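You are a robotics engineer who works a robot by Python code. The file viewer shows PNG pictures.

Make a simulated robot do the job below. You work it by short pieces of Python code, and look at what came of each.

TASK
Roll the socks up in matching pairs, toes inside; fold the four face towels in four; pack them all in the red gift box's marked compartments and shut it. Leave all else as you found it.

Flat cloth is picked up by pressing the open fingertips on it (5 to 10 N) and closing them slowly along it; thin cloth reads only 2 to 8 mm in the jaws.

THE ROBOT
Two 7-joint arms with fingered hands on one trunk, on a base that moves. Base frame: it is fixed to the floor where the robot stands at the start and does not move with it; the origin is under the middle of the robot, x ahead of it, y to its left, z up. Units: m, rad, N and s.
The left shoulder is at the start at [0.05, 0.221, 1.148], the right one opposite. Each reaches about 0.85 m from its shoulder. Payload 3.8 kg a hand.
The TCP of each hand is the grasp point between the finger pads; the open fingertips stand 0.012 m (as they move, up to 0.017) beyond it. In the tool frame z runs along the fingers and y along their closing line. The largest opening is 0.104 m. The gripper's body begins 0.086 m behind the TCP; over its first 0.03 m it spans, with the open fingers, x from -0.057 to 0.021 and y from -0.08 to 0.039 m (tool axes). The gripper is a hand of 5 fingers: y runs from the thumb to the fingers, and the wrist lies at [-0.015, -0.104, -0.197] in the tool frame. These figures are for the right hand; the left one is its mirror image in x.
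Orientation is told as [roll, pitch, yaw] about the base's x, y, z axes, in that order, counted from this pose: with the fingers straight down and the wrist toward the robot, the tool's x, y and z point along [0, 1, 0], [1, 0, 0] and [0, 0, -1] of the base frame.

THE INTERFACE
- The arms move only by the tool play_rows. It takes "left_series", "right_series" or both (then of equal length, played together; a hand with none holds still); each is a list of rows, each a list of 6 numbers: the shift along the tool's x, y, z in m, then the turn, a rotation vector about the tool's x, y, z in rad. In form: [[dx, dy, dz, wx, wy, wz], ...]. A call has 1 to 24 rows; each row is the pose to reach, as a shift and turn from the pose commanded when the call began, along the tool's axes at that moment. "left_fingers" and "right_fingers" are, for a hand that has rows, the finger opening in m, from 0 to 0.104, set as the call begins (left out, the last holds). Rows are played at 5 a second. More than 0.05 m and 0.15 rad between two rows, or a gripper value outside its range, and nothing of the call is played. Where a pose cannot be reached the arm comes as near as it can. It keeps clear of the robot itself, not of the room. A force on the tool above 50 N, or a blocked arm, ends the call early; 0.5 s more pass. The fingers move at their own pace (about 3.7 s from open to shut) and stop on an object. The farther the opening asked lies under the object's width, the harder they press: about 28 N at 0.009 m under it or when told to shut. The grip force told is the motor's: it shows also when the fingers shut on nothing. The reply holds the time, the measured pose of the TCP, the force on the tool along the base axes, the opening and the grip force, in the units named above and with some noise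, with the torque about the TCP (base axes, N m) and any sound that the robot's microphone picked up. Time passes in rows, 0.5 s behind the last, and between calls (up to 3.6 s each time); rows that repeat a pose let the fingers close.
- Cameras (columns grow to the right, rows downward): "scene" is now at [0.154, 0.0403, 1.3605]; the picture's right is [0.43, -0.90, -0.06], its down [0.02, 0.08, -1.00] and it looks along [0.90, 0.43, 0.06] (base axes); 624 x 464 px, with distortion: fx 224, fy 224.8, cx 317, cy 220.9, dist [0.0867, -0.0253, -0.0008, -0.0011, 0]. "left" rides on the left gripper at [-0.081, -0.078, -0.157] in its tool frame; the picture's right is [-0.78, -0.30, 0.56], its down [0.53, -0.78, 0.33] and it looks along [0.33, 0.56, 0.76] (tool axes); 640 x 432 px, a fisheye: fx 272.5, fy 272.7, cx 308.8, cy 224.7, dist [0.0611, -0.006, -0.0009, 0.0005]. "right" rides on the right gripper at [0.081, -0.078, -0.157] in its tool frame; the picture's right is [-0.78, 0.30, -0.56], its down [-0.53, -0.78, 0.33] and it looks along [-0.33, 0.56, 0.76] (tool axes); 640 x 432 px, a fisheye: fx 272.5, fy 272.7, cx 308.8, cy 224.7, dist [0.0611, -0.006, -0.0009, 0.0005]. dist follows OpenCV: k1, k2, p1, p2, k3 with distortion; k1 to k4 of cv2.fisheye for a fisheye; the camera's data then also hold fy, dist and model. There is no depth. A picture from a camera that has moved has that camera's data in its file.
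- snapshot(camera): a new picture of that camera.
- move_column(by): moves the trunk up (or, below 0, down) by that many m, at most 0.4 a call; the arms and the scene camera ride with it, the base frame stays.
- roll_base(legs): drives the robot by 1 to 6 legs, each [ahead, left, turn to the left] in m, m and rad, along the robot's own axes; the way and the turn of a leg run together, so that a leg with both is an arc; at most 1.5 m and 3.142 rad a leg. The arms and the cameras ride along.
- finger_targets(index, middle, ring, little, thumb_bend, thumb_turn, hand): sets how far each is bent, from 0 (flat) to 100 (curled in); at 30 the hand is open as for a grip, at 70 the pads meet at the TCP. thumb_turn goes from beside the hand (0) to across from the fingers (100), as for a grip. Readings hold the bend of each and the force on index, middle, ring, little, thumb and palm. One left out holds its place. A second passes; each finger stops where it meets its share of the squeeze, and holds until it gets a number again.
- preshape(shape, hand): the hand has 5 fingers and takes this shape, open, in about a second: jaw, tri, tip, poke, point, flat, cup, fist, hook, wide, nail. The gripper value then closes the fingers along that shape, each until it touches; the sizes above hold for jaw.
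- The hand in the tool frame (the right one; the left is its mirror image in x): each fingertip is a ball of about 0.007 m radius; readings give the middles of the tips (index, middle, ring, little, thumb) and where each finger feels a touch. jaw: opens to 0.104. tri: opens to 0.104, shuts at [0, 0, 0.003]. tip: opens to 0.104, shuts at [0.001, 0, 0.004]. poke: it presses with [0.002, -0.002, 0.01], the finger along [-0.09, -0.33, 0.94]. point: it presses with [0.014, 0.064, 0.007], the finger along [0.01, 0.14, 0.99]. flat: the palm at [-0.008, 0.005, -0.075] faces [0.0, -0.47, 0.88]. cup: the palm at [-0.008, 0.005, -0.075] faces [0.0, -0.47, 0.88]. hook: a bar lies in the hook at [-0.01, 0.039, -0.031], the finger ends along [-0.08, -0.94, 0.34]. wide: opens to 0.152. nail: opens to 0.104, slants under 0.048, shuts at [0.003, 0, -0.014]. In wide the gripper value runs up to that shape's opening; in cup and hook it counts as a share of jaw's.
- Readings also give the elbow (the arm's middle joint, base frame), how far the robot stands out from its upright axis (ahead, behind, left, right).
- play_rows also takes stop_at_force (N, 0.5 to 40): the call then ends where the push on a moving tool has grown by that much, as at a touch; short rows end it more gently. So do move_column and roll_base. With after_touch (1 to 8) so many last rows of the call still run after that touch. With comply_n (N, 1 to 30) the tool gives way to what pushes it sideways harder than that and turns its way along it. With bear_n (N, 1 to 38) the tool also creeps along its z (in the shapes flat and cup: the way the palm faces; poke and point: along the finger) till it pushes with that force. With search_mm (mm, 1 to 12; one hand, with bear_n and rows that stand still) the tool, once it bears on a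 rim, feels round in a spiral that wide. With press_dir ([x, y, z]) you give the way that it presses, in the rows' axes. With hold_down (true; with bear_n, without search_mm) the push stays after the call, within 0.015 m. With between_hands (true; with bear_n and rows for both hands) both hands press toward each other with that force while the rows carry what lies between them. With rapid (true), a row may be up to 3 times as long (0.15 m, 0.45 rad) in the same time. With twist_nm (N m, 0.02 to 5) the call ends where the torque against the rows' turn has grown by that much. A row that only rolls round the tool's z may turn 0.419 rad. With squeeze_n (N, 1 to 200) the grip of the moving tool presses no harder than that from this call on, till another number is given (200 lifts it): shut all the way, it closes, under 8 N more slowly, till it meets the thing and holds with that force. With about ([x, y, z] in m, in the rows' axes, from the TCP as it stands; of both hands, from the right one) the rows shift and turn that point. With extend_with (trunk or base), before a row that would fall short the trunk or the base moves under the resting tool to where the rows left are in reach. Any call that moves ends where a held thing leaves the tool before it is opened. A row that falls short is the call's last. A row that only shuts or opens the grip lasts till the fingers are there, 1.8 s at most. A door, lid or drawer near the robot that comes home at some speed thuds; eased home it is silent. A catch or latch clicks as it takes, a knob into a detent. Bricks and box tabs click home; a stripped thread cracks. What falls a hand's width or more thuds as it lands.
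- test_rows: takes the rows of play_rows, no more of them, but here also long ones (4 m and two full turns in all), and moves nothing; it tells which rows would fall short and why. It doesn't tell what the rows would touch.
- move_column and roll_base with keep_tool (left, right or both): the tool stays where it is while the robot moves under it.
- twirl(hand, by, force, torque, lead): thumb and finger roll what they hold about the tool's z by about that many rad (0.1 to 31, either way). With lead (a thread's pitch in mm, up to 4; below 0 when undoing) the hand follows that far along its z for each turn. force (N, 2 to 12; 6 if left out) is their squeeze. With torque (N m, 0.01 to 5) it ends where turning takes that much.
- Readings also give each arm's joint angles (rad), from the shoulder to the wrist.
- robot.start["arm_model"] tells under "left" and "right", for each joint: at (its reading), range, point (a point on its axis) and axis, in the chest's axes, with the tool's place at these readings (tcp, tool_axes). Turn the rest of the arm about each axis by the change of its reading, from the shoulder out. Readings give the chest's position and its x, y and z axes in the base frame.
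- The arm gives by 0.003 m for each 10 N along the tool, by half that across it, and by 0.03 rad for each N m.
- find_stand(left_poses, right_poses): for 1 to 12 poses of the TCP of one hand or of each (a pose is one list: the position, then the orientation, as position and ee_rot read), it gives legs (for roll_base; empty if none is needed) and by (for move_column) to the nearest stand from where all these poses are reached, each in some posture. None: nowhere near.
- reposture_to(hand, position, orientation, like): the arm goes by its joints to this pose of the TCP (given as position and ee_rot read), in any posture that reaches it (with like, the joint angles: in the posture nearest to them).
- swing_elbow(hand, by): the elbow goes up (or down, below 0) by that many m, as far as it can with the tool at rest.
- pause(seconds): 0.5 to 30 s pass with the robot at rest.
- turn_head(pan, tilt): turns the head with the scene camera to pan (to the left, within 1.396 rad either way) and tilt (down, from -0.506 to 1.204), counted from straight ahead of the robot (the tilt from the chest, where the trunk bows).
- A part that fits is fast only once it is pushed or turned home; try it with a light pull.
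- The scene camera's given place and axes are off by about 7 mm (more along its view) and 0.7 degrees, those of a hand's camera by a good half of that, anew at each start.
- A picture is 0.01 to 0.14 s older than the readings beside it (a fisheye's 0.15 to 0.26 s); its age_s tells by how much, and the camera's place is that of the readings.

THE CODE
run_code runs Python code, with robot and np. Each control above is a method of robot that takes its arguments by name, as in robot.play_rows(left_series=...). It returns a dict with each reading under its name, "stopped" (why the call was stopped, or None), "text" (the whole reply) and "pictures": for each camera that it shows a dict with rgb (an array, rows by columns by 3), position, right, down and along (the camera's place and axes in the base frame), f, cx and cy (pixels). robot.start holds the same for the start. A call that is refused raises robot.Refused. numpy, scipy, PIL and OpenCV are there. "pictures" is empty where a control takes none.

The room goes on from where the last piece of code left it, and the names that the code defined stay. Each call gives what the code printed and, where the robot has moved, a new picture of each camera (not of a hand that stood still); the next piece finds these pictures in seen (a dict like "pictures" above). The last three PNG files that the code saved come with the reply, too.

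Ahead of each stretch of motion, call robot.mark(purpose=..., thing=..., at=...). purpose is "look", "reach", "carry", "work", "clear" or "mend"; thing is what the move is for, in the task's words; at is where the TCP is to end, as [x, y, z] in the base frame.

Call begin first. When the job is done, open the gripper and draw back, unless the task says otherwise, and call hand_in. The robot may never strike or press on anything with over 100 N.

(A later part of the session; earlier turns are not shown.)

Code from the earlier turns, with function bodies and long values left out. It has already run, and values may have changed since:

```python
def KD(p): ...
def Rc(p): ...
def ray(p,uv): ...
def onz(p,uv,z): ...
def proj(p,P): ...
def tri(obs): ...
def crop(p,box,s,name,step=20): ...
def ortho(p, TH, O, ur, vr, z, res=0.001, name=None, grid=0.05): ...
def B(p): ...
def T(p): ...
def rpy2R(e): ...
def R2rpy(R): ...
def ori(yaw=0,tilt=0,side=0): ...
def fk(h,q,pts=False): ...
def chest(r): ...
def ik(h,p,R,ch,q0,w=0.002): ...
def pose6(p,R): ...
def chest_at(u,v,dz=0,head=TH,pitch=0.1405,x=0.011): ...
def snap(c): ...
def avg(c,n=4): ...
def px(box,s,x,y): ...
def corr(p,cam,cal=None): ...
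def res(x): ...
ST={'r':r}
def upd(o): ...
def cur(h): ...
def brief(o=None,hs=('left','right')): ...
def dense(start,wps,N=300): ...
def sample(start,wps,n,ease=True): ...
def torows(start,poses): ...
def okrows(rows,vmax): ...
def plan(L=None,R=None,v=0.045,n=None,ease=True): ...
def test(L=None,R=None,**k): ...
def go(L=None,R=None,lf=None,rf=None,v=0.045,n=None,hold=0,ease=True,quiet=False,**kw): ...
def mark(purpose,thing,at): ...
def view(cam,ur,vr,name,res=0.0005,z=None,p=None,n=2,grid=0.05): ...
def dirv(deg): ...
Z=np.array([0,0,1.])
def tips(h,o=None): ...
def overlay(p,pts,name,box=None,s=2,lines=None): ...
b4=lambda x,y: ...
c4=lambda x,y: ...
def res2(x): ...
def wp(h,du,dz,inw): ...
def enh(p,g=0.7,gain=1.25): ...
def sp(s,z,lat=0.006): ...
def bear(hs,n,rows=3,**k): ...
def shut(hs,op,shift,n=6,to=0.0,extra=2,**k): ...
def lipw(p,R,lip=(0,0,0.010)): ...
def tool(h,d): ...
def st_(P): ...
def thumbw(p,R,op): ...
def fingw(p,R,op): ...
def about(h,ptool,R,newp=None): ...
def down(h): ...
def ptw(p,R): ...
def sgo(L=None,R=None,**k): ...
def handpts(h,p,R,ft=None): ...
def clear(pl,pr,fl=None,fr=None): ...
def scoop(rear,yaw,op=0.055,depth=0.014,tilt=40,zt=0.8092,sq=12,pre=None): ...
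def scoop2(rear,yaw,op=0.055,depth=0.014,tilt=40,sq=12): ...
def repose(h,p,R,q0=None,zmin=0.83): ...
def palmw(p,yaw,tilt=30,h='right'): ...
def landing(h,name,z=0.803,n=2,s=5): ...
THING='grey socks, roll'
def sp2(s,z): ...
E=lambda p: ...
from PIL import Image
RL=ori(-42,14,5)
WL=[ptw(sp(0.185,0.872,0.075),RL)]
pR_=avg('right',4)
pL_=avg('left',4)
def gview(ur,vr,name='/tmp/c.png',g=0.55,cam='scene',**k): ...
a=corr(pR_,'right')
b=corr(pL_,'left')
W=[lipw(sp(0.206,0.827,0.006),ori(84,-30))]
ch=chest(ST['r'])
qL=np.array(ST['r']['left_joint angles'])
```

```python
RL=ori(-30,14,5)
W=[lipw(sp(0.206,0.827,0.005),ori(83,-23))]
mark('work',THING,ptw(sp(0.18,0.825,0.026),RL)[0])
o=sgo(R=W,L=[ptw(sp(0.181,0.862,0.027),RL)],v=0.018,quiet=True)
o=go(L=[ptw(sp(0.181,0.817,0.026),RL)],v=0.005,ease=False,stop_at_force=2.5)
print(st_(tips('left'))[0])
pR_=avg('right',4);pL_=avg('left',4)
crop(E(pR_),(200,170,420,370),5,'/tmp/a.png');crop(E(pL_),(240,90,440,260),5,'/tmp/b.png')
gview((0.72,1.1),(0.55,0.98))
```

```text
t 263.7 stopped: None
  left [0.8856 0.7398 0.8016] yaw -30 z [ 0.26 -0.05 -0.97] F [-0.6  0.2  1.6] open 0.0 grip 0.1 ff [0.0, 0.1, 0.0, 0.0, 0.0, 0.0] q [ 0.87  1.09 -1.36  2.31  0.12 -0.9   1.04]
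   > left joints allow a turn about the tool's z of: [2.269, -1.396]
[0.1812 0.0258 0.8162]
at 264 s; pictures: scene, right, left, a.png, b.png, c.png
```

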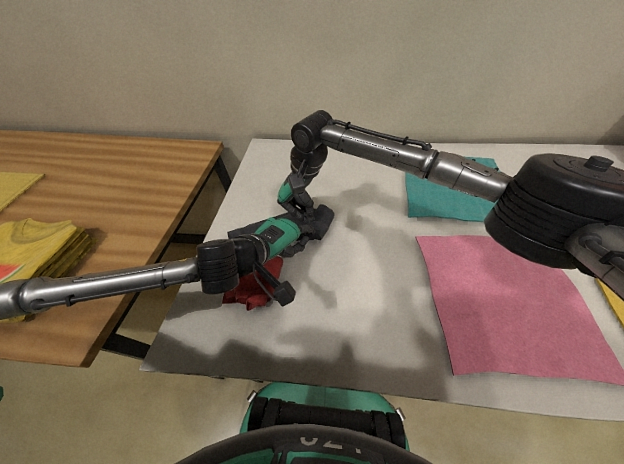

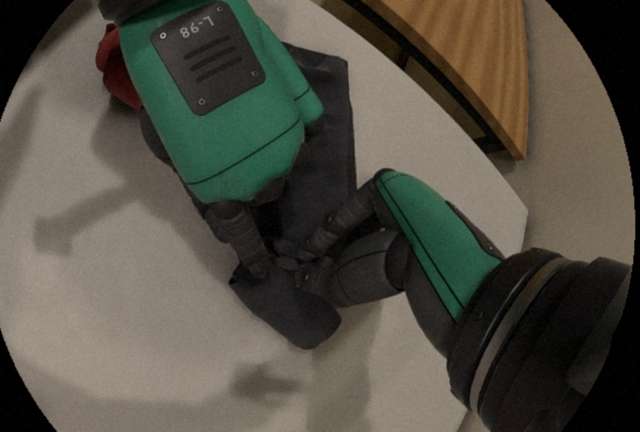

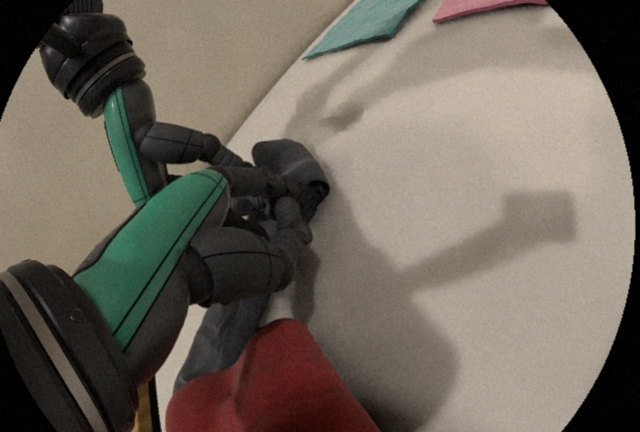

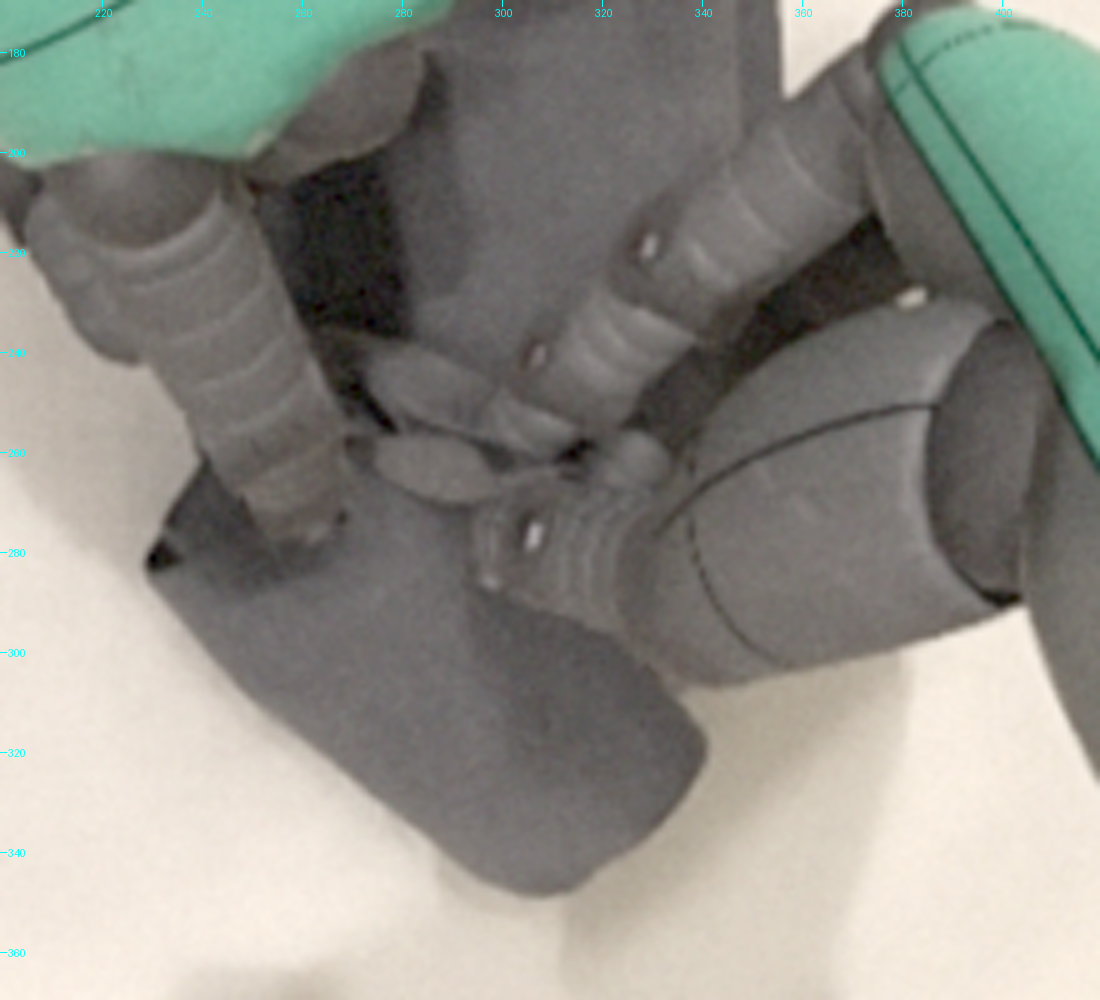

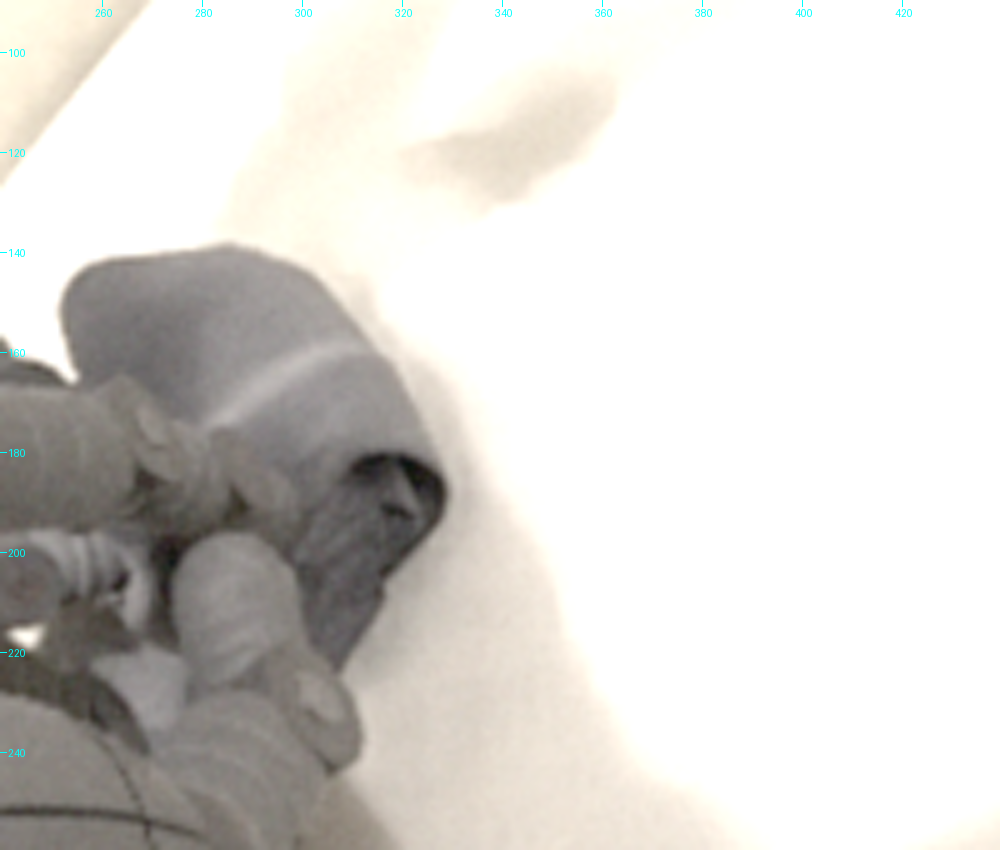

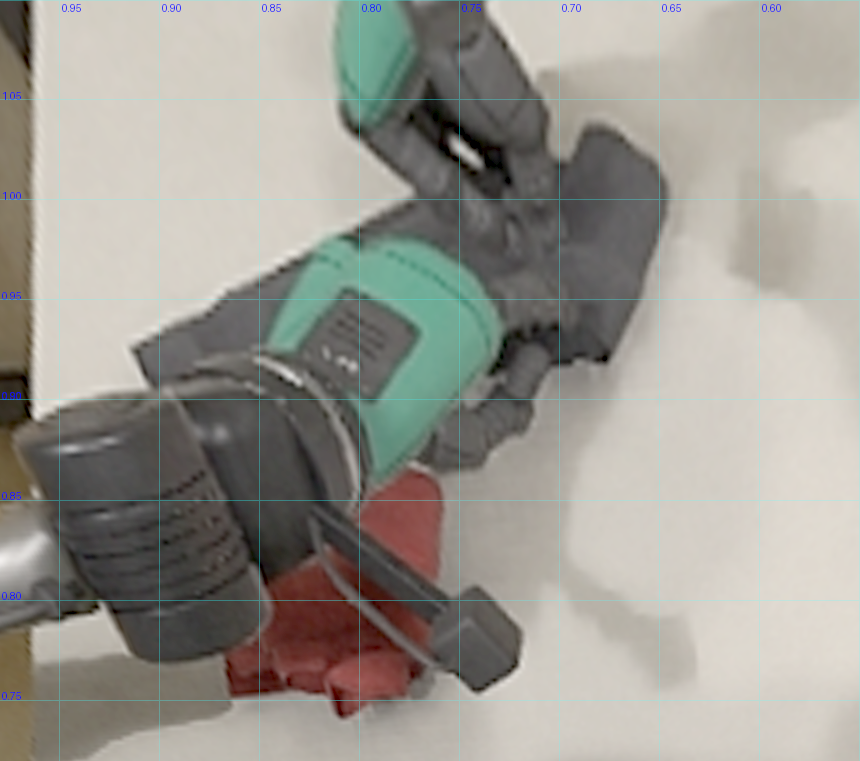

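```python
rear=np.array([0.960,0.667,0]);yaw=84;op=0.066;Dk=dirv(yaw);Rk=ori(yaw,40)
for pp in [thumbw(rear-Dk*0.026+Z*0.831,Rk,op),thumbw(rear-Dk*0.015+Z*0.809,Rk,op),thumbw(rear+Dk*0.02+Z*0.809,Rk,0.006)]:
    print(clear(cur('left'),pp))
mark('clear',THING,tool('right',[0,0,-0.03]))
o=go(R=[(tool('right',[0,-0.002,-0.004]),None)],rf=0.022,n=3,quiet=True)
p0=cur('right')[0]
o=scoop(rear,yaw,op,depth=0.02,pre=[(p0+Z*0.026+np.array([0.003,0.003,0]),ori(yaw,-12)),(np.array([0.966,0.69,0.885]),ori(yaw,16))])
print(tips('right').round(4))
pR_=avg('right',4);pL_=avg('left',4)
crop(E(pR_),(200,150,420,350),5,'/tmp/a.png');crop(E(pL_),(200,90,400,260),5,'/tmp/b.png')
gview((0.72,1.1),(0.55,0.98))
```

```text
(np.float64(0.023), np.int64(3), np.int64(3))
(np.float64(0.011), np.int64(3), np.int64(3))
(np.float64(0.006), np.int64(3), np.int64(3))
t 269.0 stopped: stopped in row 3 (right hand): the force on the tool changed by as much as was asked; the commanded pose now lies on the row's line, as far along as the tool got
  right [0.9612 0.6779 0.8391] yaw 84 z [ 0.07  0.64 -0.77] F [-0.2  0.1  0.2] open 0.0646 grip 0.0 ff [0.1, 0.1, 0.0, 0.0, 0.0, 0.0] q [ 0.78  0.54 -0.89  1.47  2.09 -0.83 -1.38]
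   > right joints allow a turn about the tool's z of: [0.524, -2.094]
   > stopped in row 3 (right hand): the force on the tool changed by as much as was asked; the commanded pose now lies on the row's line, as far along as the tool got
[[0.9589 0.7114 0.8614]
 [0.9755 0.7095 0.8616]
 [0.9923 0.7058 0.8641]
 [1.006  0.6986 0.875 ]
 [0.9578 0.6483 0.8101]]
at 269 s; pictures: scene, right, left, a.png, b.png, c.png
```

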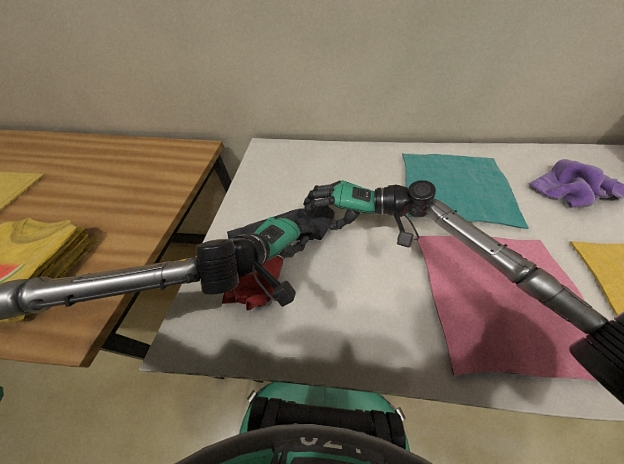

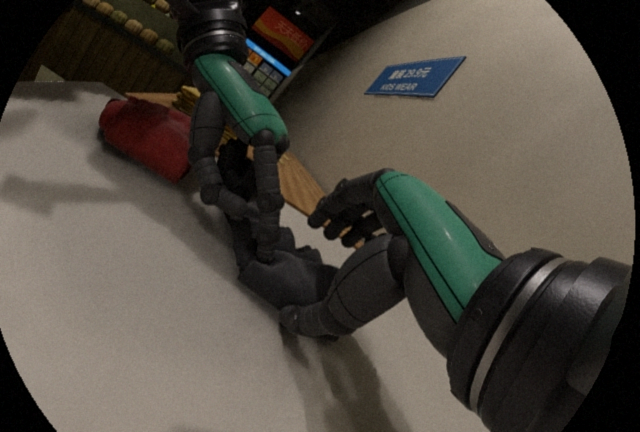

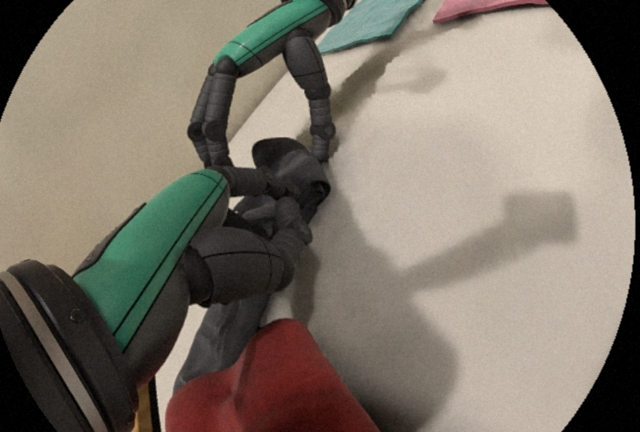

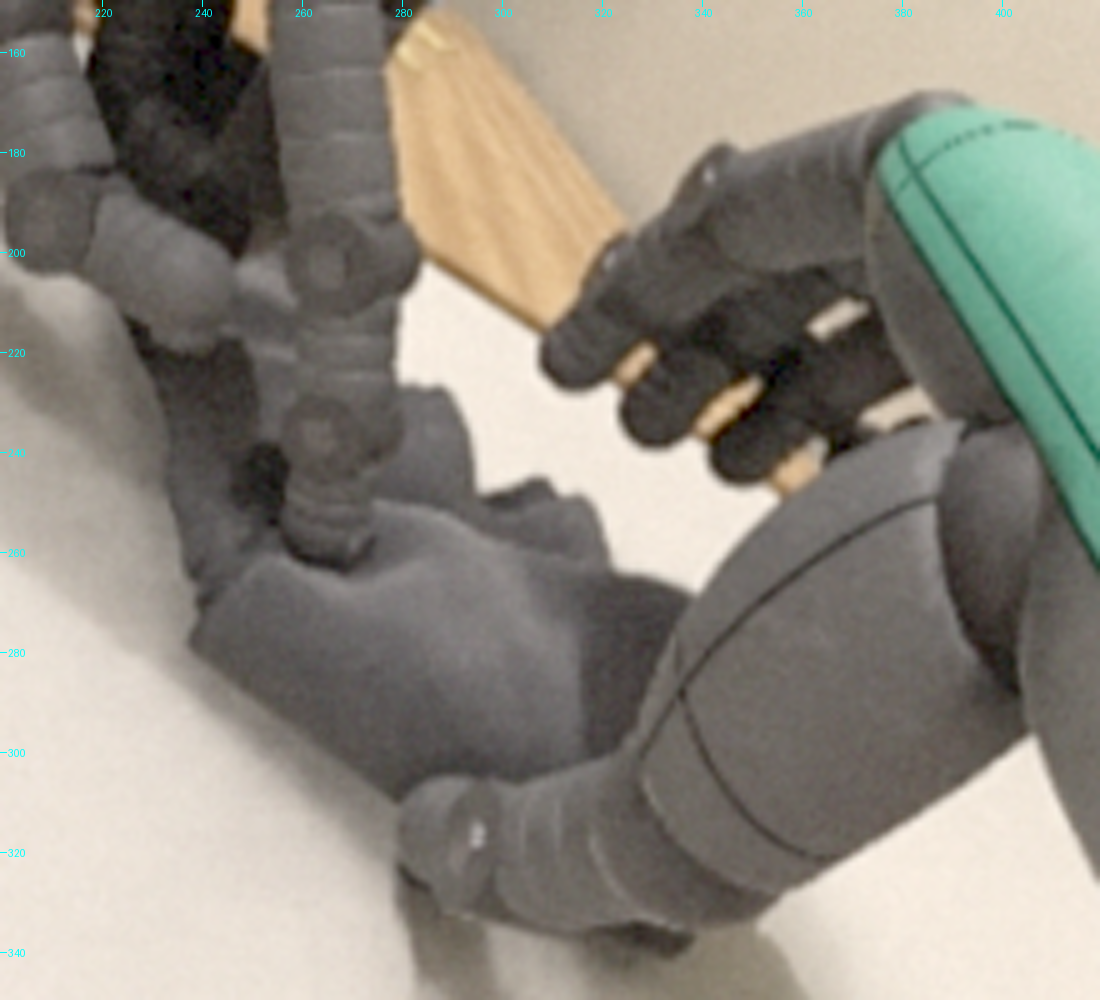

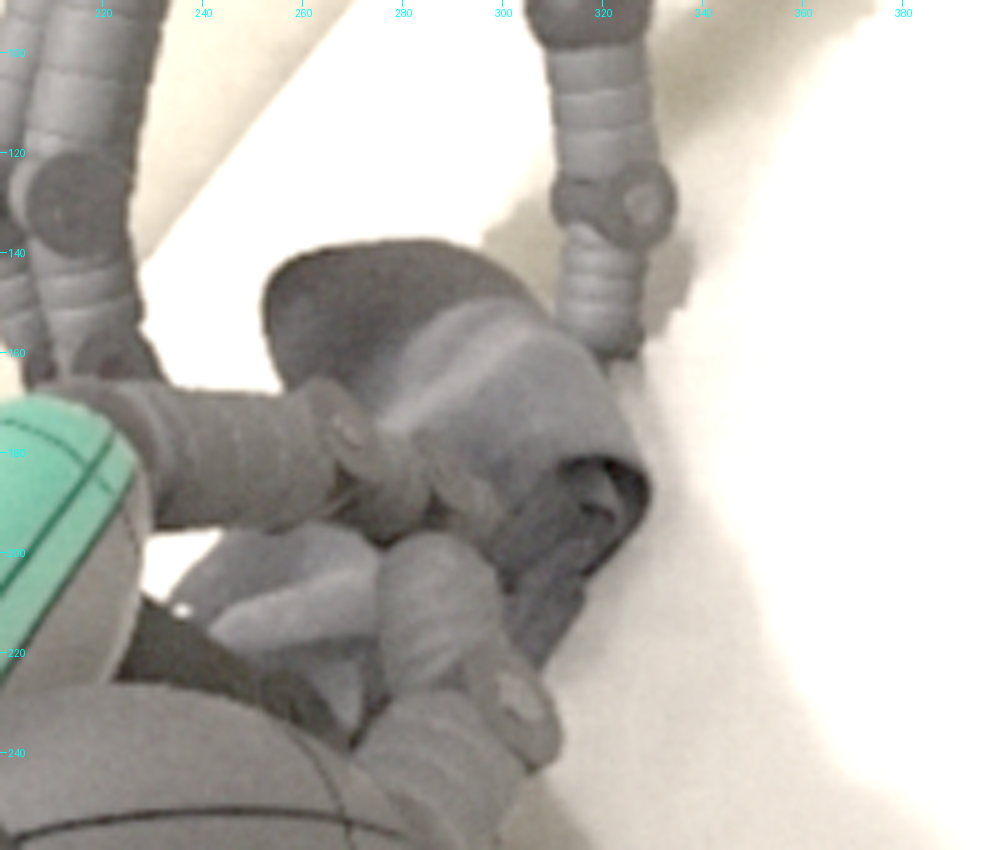

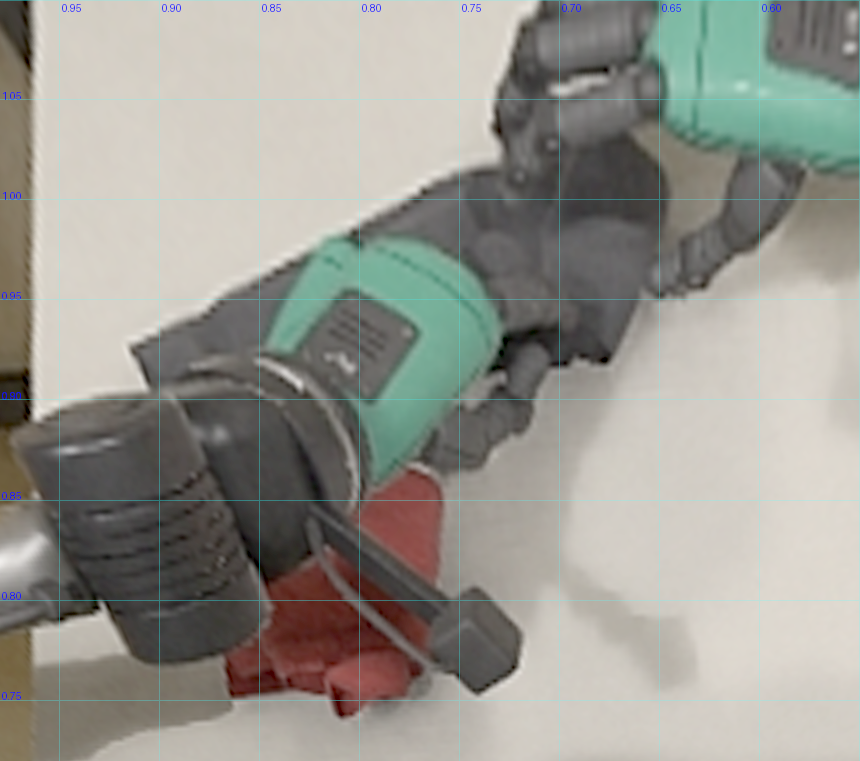

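```python
o=scoop2(rear,yaw,op,depth=0.021,sq=14)
print(tips('right').round(4))
P=lambda *a:np.array(a,float)
mark('clear',THING,ptw(P(0.885,0.79,0.885),RL)[0])
o=sgo(L=[ptw(P(0.925,0.70,0.845),RL),ptw(P(0.885,0.77,0.888),ori(-40,14,5))],v=0.035,quiet=True)
W=[lipw(P(0.963,0.708,0.836),ori(88,24)),lipw(P(0.961,0.735,0.851),ori(94,0))]
print([clear(cur('left'),w) for w in W])
mark('work',THING,W[-1][0])
o=sgo(R=W,v=0.025)
pR_=avg('right',4);pL_=avg('left',4)
crop(E(pR_),(200,170,420,370),5,'/tmp/a.png');crop(E(pL_),(240,90,440,260),5,'/tmp/b.png')
```

```text
t 272.4 stopped: None
  right [0.9626 0.6924 0.8218] yaw 85 z [ 0.07  0.64 -0.77] F [-0.1 -2.5  5.8] open 0.0 grip 14.5 ff [0.1, 0.1, 0.0, 0.0, 2.8, 0.0] q [ 0.78  0.48 -0.9   1.4   2.08 -0.84 -1.43]
   > right_touch: [-, -, -, -, [0.0018, -0.0174, 0.0119]]
   > right joints allow a turn about the tool's z of: [0.524, -2.094]
[[0.9587 0.7021 0.8229]
 [0.9755 0.7002 0.8226]
 [0.9904 0.6907 0.8224]
 [1.0031 0.6828 0.8316]
 [0.963  0.6838 0.8111]]
[(np.float64(0.065), np.int64(3), np.int64(2)), (np.float64(0.043), np.int64(3), np.int64(2))]
t 276.0 stopped: None
  right [0.9608 0.7352 0.858 ] yaw 94 z [ 0. -0. -1.] F [ 0.4 -0.1 -0.1] open 0.0 grip 13.7 ff [0.0, 0.1, 0.1, 0.0, 0.0, 0.0] q [ 1.35  0.26 -1.32  1.32  1.6  -1.12 -0.73]
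   > right joints allow a turn about the tool's z of: [3.142, -0.873]
at 278 s; pictures: scene, right, left, a.png, b.png
```

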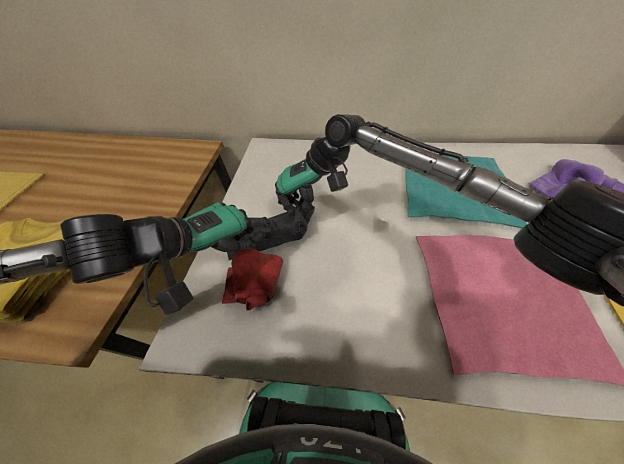

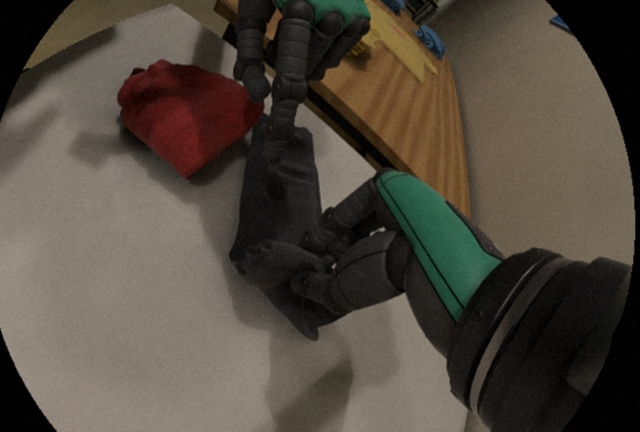

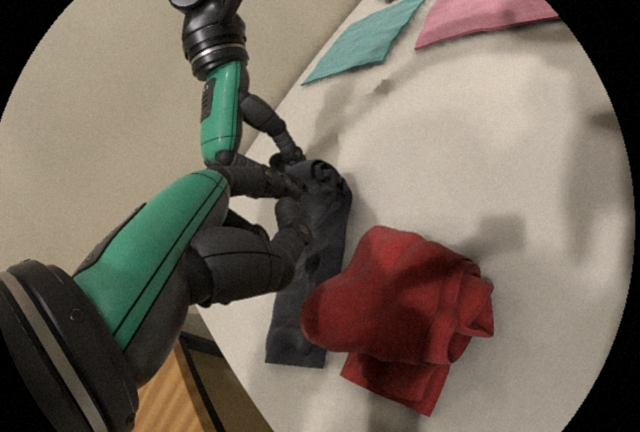

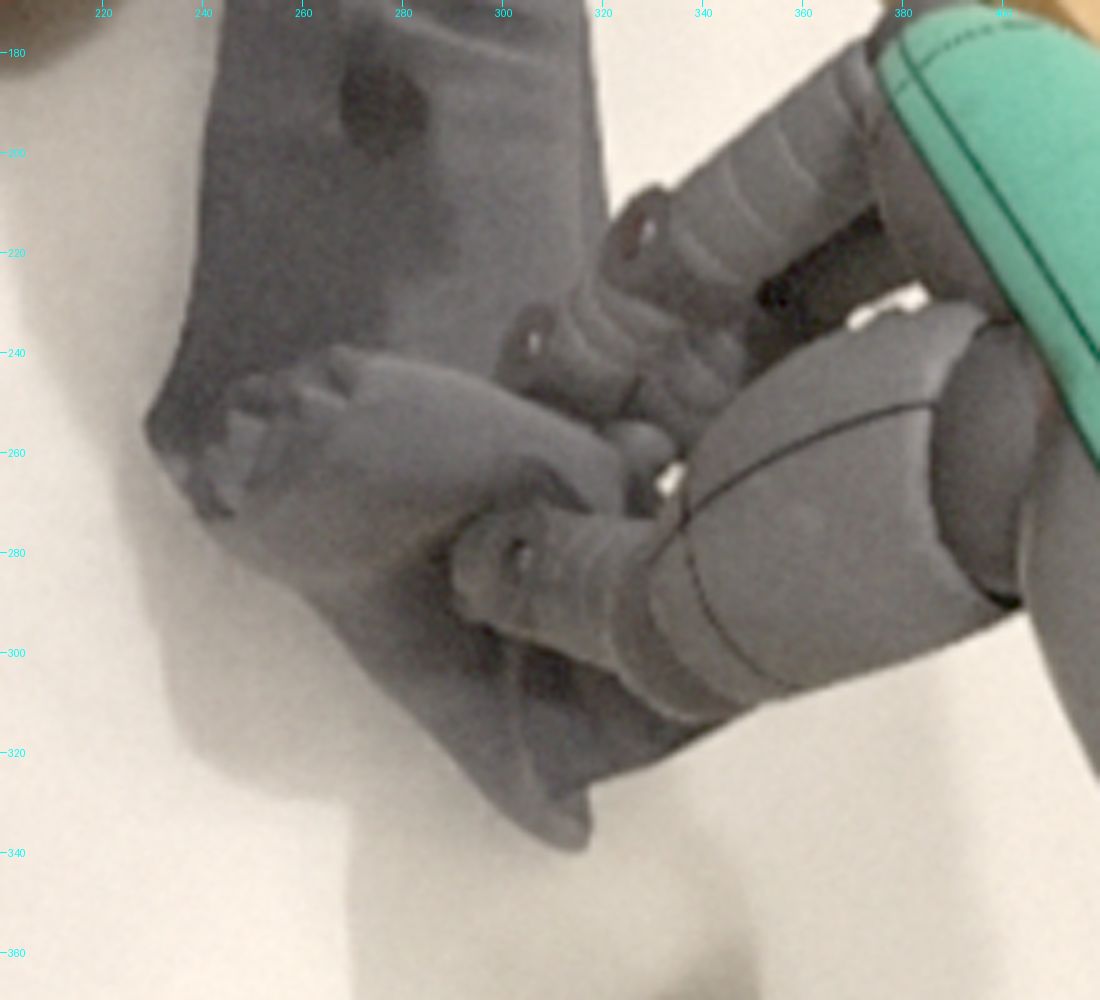

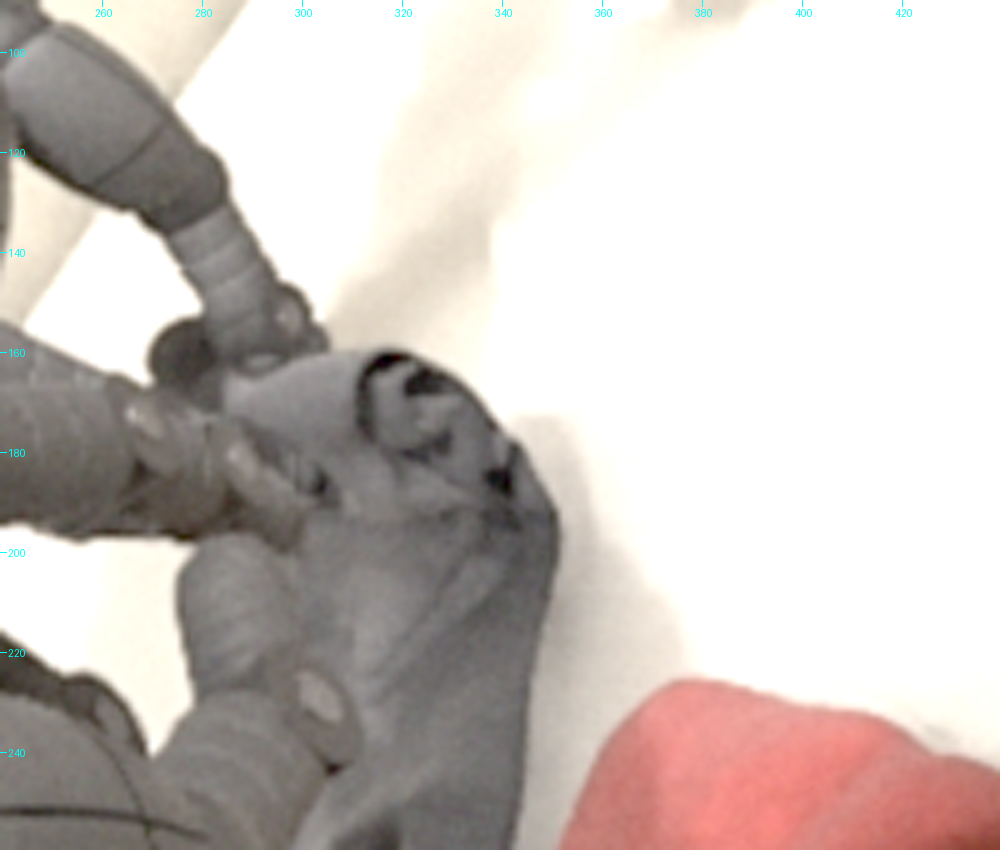

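```python
W=[lipw(P(0.955,0.765,0.846),ori(100,-16)),lipw(P(0.948,0.785,0.83),ori(104,-27))]
print(test(R=W)['text'][:400])
AMr=robot.start['arm_model']['right'];print(AMr.keys() if isinstance(AMr,dict) else AMr)
qR=np.array(ST['r']['right_joint angles'])
for dv in (0,0.06,0.12):
    ch=chest_at(0.461,0.642+dv,0)
    for w in [W[-1],lipw(P(0.915,0.87,0.83),ori(110,-27))]:
        q,e=ik('right',B(w[0]),w[1],ch,qR);print(dv,round(e,4),q.round(2))
    for w in [ptw(P(0.915,0.76,0.83),ori(-20,14,5)),ptw(P(0.89,0.83,0.83),ori(-20,14,5))]:
        q,e=ik('left',B(w[0]),w[1],ch,qL);print('   L',dv,round(e,4),q.round(2))
```

```text
5 rows: every row is in reach
right fingertips at the last pose, as now bent (base frame): [[0.346, 1.176, 0.832], [0.36, 1.191, 0.832], [0.372, 1.202, 0.839], [0.376, 1.217, 0.849], [0.364, 1.171, 0.842]]
every row is in reach
right fingertips at the last pose, as now bent (base frame): [[0.346, 1.176, 0.832], [0.36, 1.191, 0.832], [0.372, 1.202, 0.839], [0.376, 1.217, 0.849], [0.364, 1.171, 0.842]]
dict_keys(['at', 'range', 'point', 'axis', 'slides', 'tcp', 'tool_axes'])
0 0.0 [ 1.5  -0.22 -1.52  0.86  1.47 -1.38 -0.75]
0 0.0238 [ 1.5  -0.35 -1.57  0.85  1.49 -1.28 -0.73]
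   L 0 0.0 [ 0.8   1.27 -1.33  2.45  0.04 -0.97  1.21]
   L 0 0.0088 [ 0.93  1.57 -1.52  2.46 -0.05 -0.67  1.33]
0.06 0.0 [ 1.49  0.02 -1.53  1.15  1.47 -1.38 -0.7 ]
0.06 0.0 [ 1.49 -0.26 -1.54  0.93  1.47 -1.38 -0.75]
   L 0.06 0.0 [ 0.8   1.02 -1.34  2.41  0.01 -1.17  1.17]
   L 0.06 0.0142 [ 0.89  1.33 -1.47  2.46 -0.02 -0.91  1.28]
0.12 0.0 [ 1.48  0.22 -1.52  1.35  1.46 -1.39 -0.7 ]
0.12 0.0 [ 1.49 -0.02 -1.54  1.22  1.46 -1.39 -0.69]
   L 0.12 0.0 [ 0.83  0.78 -1.37  2.32 -0.02 -1.33  1.16]
   L 0.12 0.0053 [ 0.8   1.08 -1.39  2.46 -0.04 -1.17  1.22]
at 278 s; pictures: scene
```

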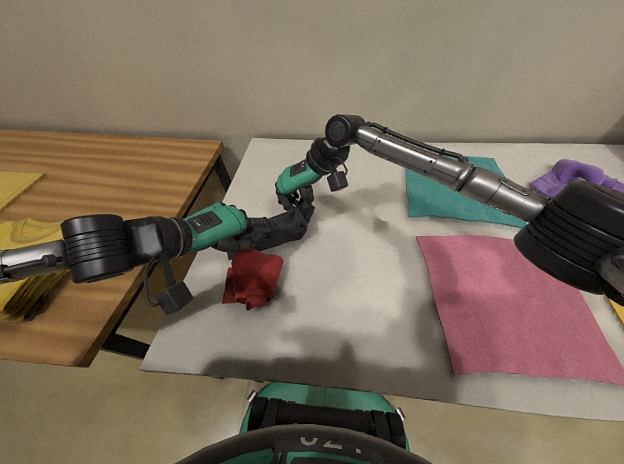

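```python
W=[lipw(P(0.966,0.615,0.848),ori(96,0))]
mark('work',THING,W[-1][0])
o=sgo(R=W,L=[ptw(P(0.89,0.74,0.89),ori(-30,14,5))],v=0.022)
pR_=avg('right',4);pL_=avg('left',4)
crop(E(pR_),(200,100,420,370),4,'/tmp/a.png');crop(E(pL_),(240,60,440,260),5,'/tmp/b.png')
gview((0.72,1.1),(0.5,0.93))
```

```text
Traceback (most recent call last):
  File "code93", line 4, in <module>
    o=sgo(R=W,L=[ptw(P(0.89,0.74,0.89),ori(-30,14,5))],v=0.022)
  File "code48", line 5, in sgo
    if 'every row is in reach' not in t: raise RuntimeError(t)
                                         ^^^^^^^^^^^^^^^^^^^^^
RuntimeError: left hand would fall short: row 2, 3, 4, 5, 6, 7, 8 (row 2: joint 4 at its end (1 is at the shoulder); short by 0.006 m and 0.017 rad; the last pose is in reach with the trunk moved by 0.05 m; with extend_with the robot looks for a place from which the rows are in reach)
left fingertips at the last pose, as now bent (base frame): [[0.332, 1.108, 0.889], [0.249, 1.122, 0.929], [0.243, 1.135, 0.935], [0.241, 1.148, 0.94], [0.294, 1.1, 0.907]]
right fingertips at the last pose, as now bent (base frame): [[0.456, 1.045, 0.853], [0.472, 1.058, 0.853], [0.487, 1.064, 0.858], [0.497, 1.074, 0.87], [0.475, 1.035, 0.854]]
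at 278 s; pictures: scene
```

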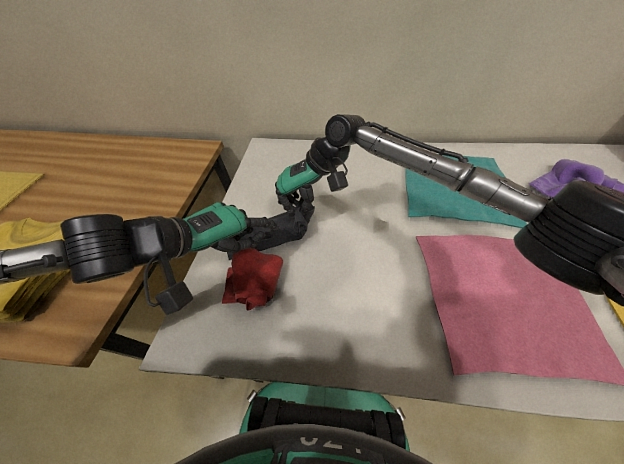

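```python
o=sgo(R=W,L=[ptw(P(0.895,0.71,0.885),ori(-34,14,5))],v=0.022)
pR_=avg('right',4);pL_=avg('left',4)
crop(E(pR_),(200,100,420,370),4,'/tmp/a.png');crop(E(pL_),(240,60,440,260),5,'/tmp/b.png')
gview((0.72,1.1),(0.5,0.93))
```

```text
Traceback (most recent call last):
  File "code94", line 2, in <module>
    o=sgo(R=W,L=[ptw(P(0.895,0.71,0.885),ori(-34,14,5))],v=0.022)
  File "code48", line 5, in sgo
    if 'every row is in reach' not in t: raise RuntimeError(t)
                                         ^^^^^^^^^^^^^^^^^^^^^
RuntimeError: left hand would fall short: row 2, 3, 4, 5, 6, 7, 8 (row 2: joint 4 at its end (1 is at the shoulder); short by 0.009 m and 0.017 rad; the last pose is in reach with the trunk moved by 0.05 m; with extend_with the robot looks for a place from which the rows are in reach)
left fingertips at the last pose, as now bent (base frame): [[0.353, 1.086, 0.884], [0.271, 1.106, 0.924], [0.266, 1.119, 0.93], [0.265, 1.132, 0.935], [0.314, 1.08, 0.902]]
right fingertips at the last pose, as now bent (base frame): [[0.456, 1.045, 0.853], [0.472, 1.058, 0.853], [0.487, 1.064, 0.858], [0.497, 1.074, 0.87], [0.475, 1.035, 0.854]]
at 278 s; pictures: scene
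```

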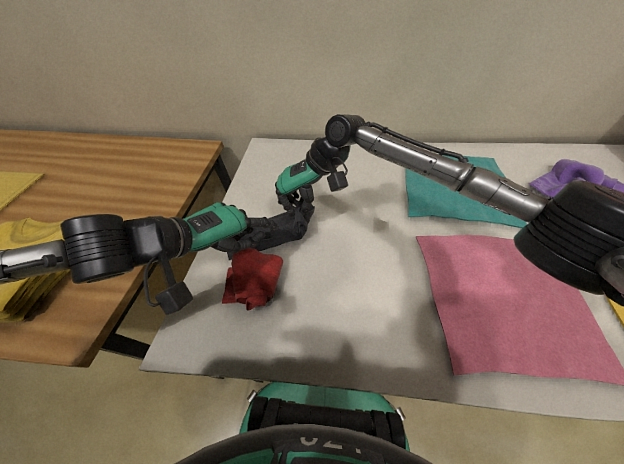

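```python
o=sgo(R=W,v=0.022)
pR_=avg('right',4);pL_=avg('left',4)
crop(E(pR_),(200,100,420,370),4,'/tmp/a.png');crop(E(pL_),(240,60,440,260),5,'/tmp/b.png')
gview((0.72,1.1),(0.5,0.93))
```

```text
t 279.7 stopped: None
  right [0.9659 0.615  0.8577] yaw 96 z [-0.01 -0.   -1.  ] F [ 0.2  0.3 -0.1] open 0.0 grip 14.2 ff [0.0, 0.0, 0.1, 0.0, 0.1, 0.0] q [ 1.3   0.56 -1.25  1.46  1.72 -1.21 -0.93]
   > right joints allow a turn about the tool's z of: [3.665, -2.094]
at 280 s; pictures: scene, right, a.png, b.png, c.png
```

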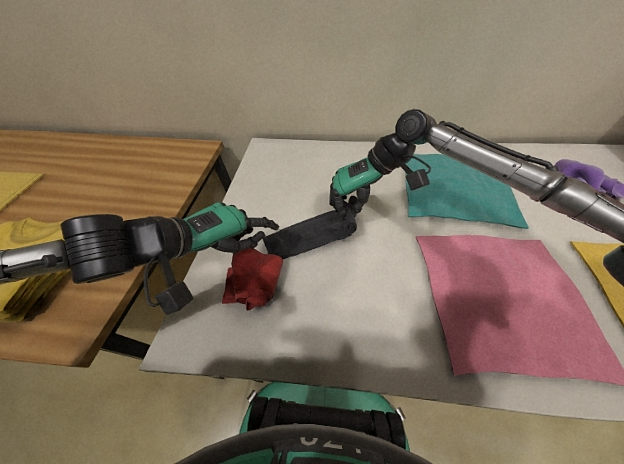

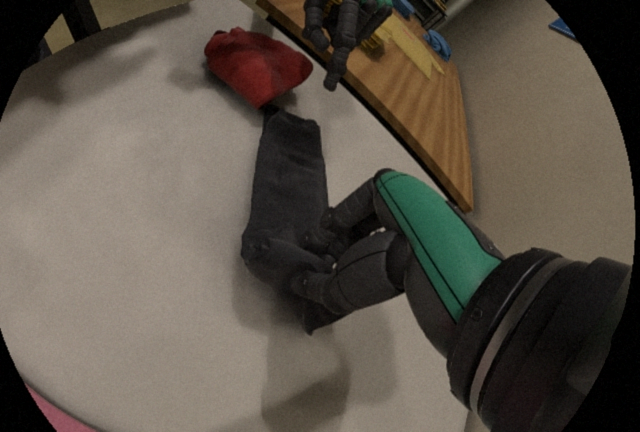

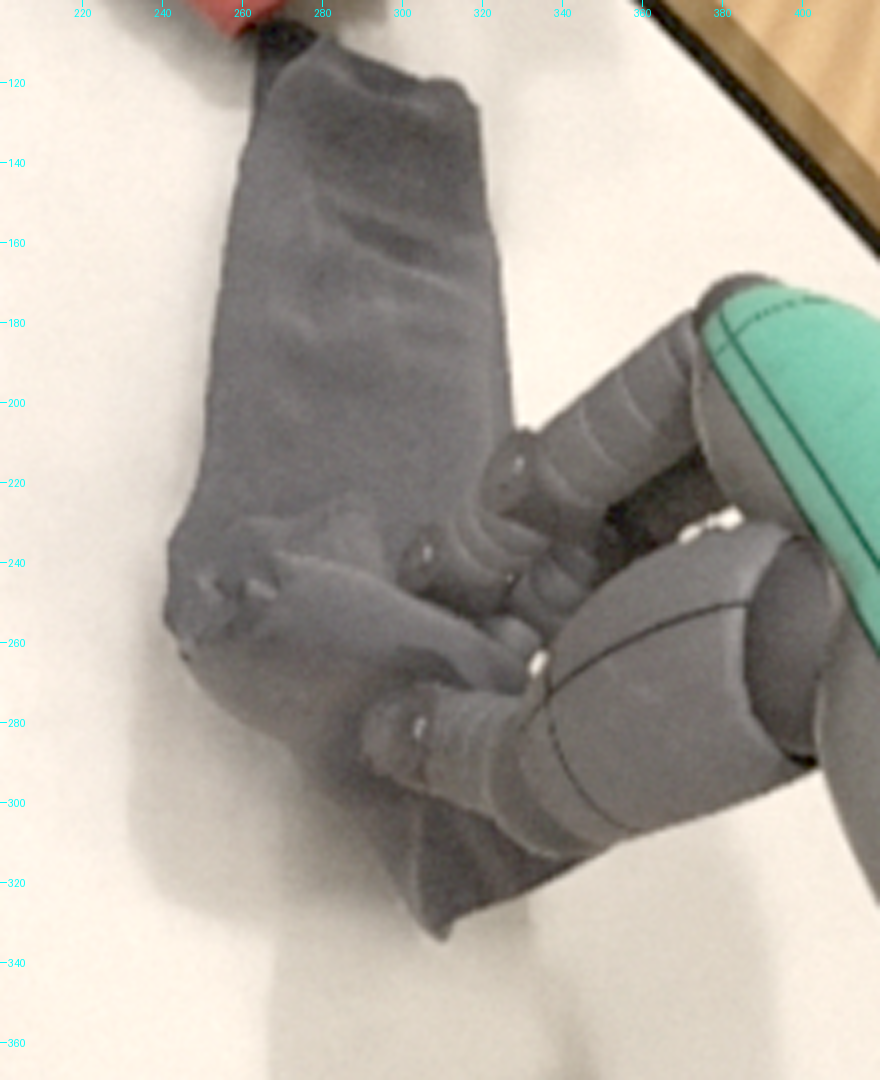

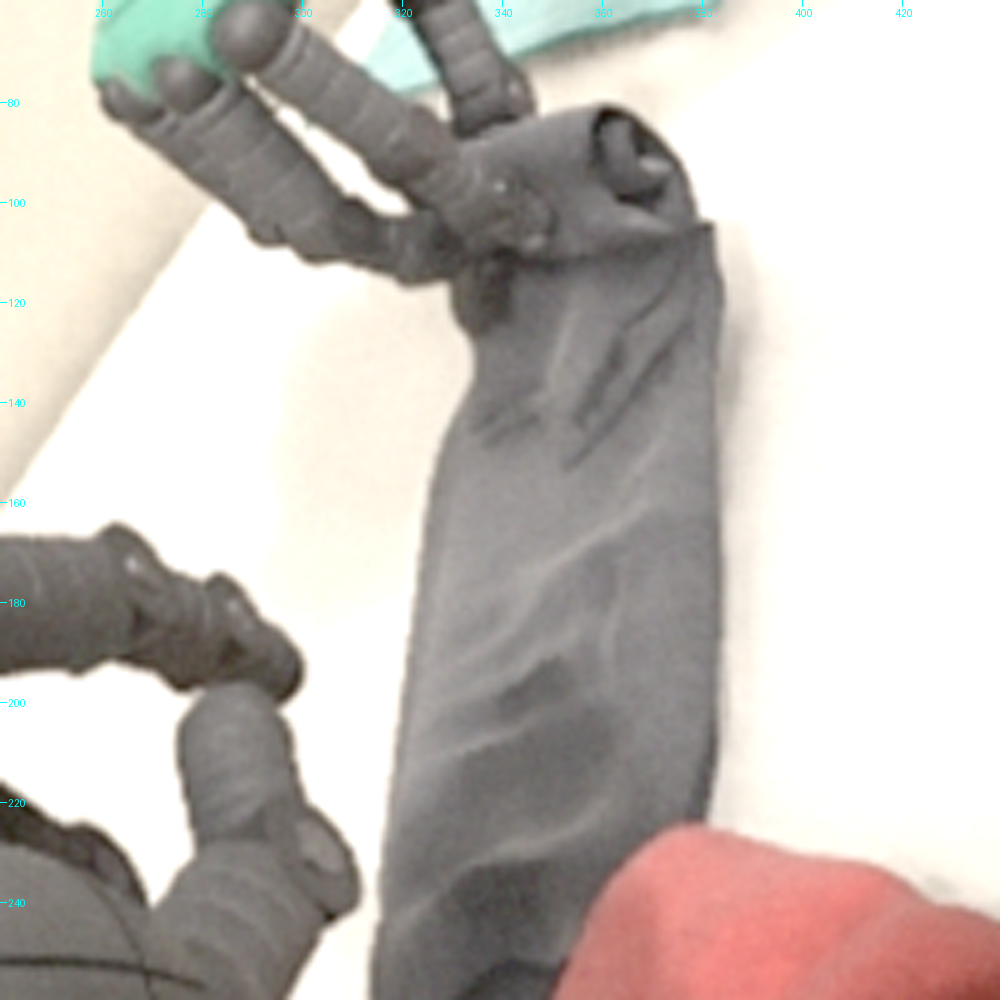

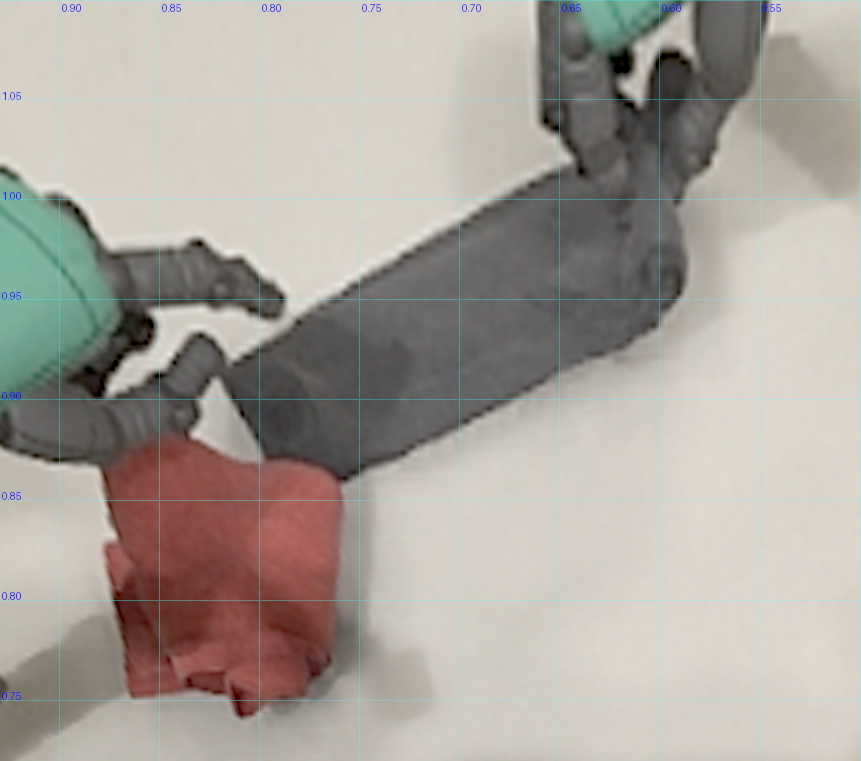

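```python
W=[lipw(P(0.995,0.598,0.849),ori(96,0)),lipw(P(0.984,0.626,0.847),ori(106,-15)),lipw(P(0.972,0.650,0.831),ori(116,-27))]
mark('work',THING,W[-1][0])
o=sgo(R=W,v=0.02)
print(tips('right').round(4))
pR_=avg('right',4);pL_=avg('left',4)
crop(E(pR_),(200,100,420,370),4,'/tmp/a.png');crop(E(pL_),(240,60,440,260),5,'/tmp/b.png')
gview((0.72,1.1),(0.5,0.93))
```

```text
t 281.5 stopped: None
  right [0.9707 0.6538 0.8395] yaw 116 z [ 0.21 -0.4  -0.89] F [0.3 0.5 0.5] open 0.0 grip 13.7 ff [0.1, 0.0, 0.0, 0.0, 0.0, 0.1] q [ 1.48  0.2  -1.49  1.26  1.48 -1.43 -1.  ]
   > right joints allow a turn about the tool's z of: [2.443, -0.873]
[[0.9631 0.6528 0.8322]
 [0.9807 0.6613 0.8328]
 [0.9961 0.6659 0.8395]
 [1.0048 0.678  0.8487]
 [0.9762 0.6403 0.8423]]
at 282 s; pictures: scene, right, a.png, b.png, c.png
```

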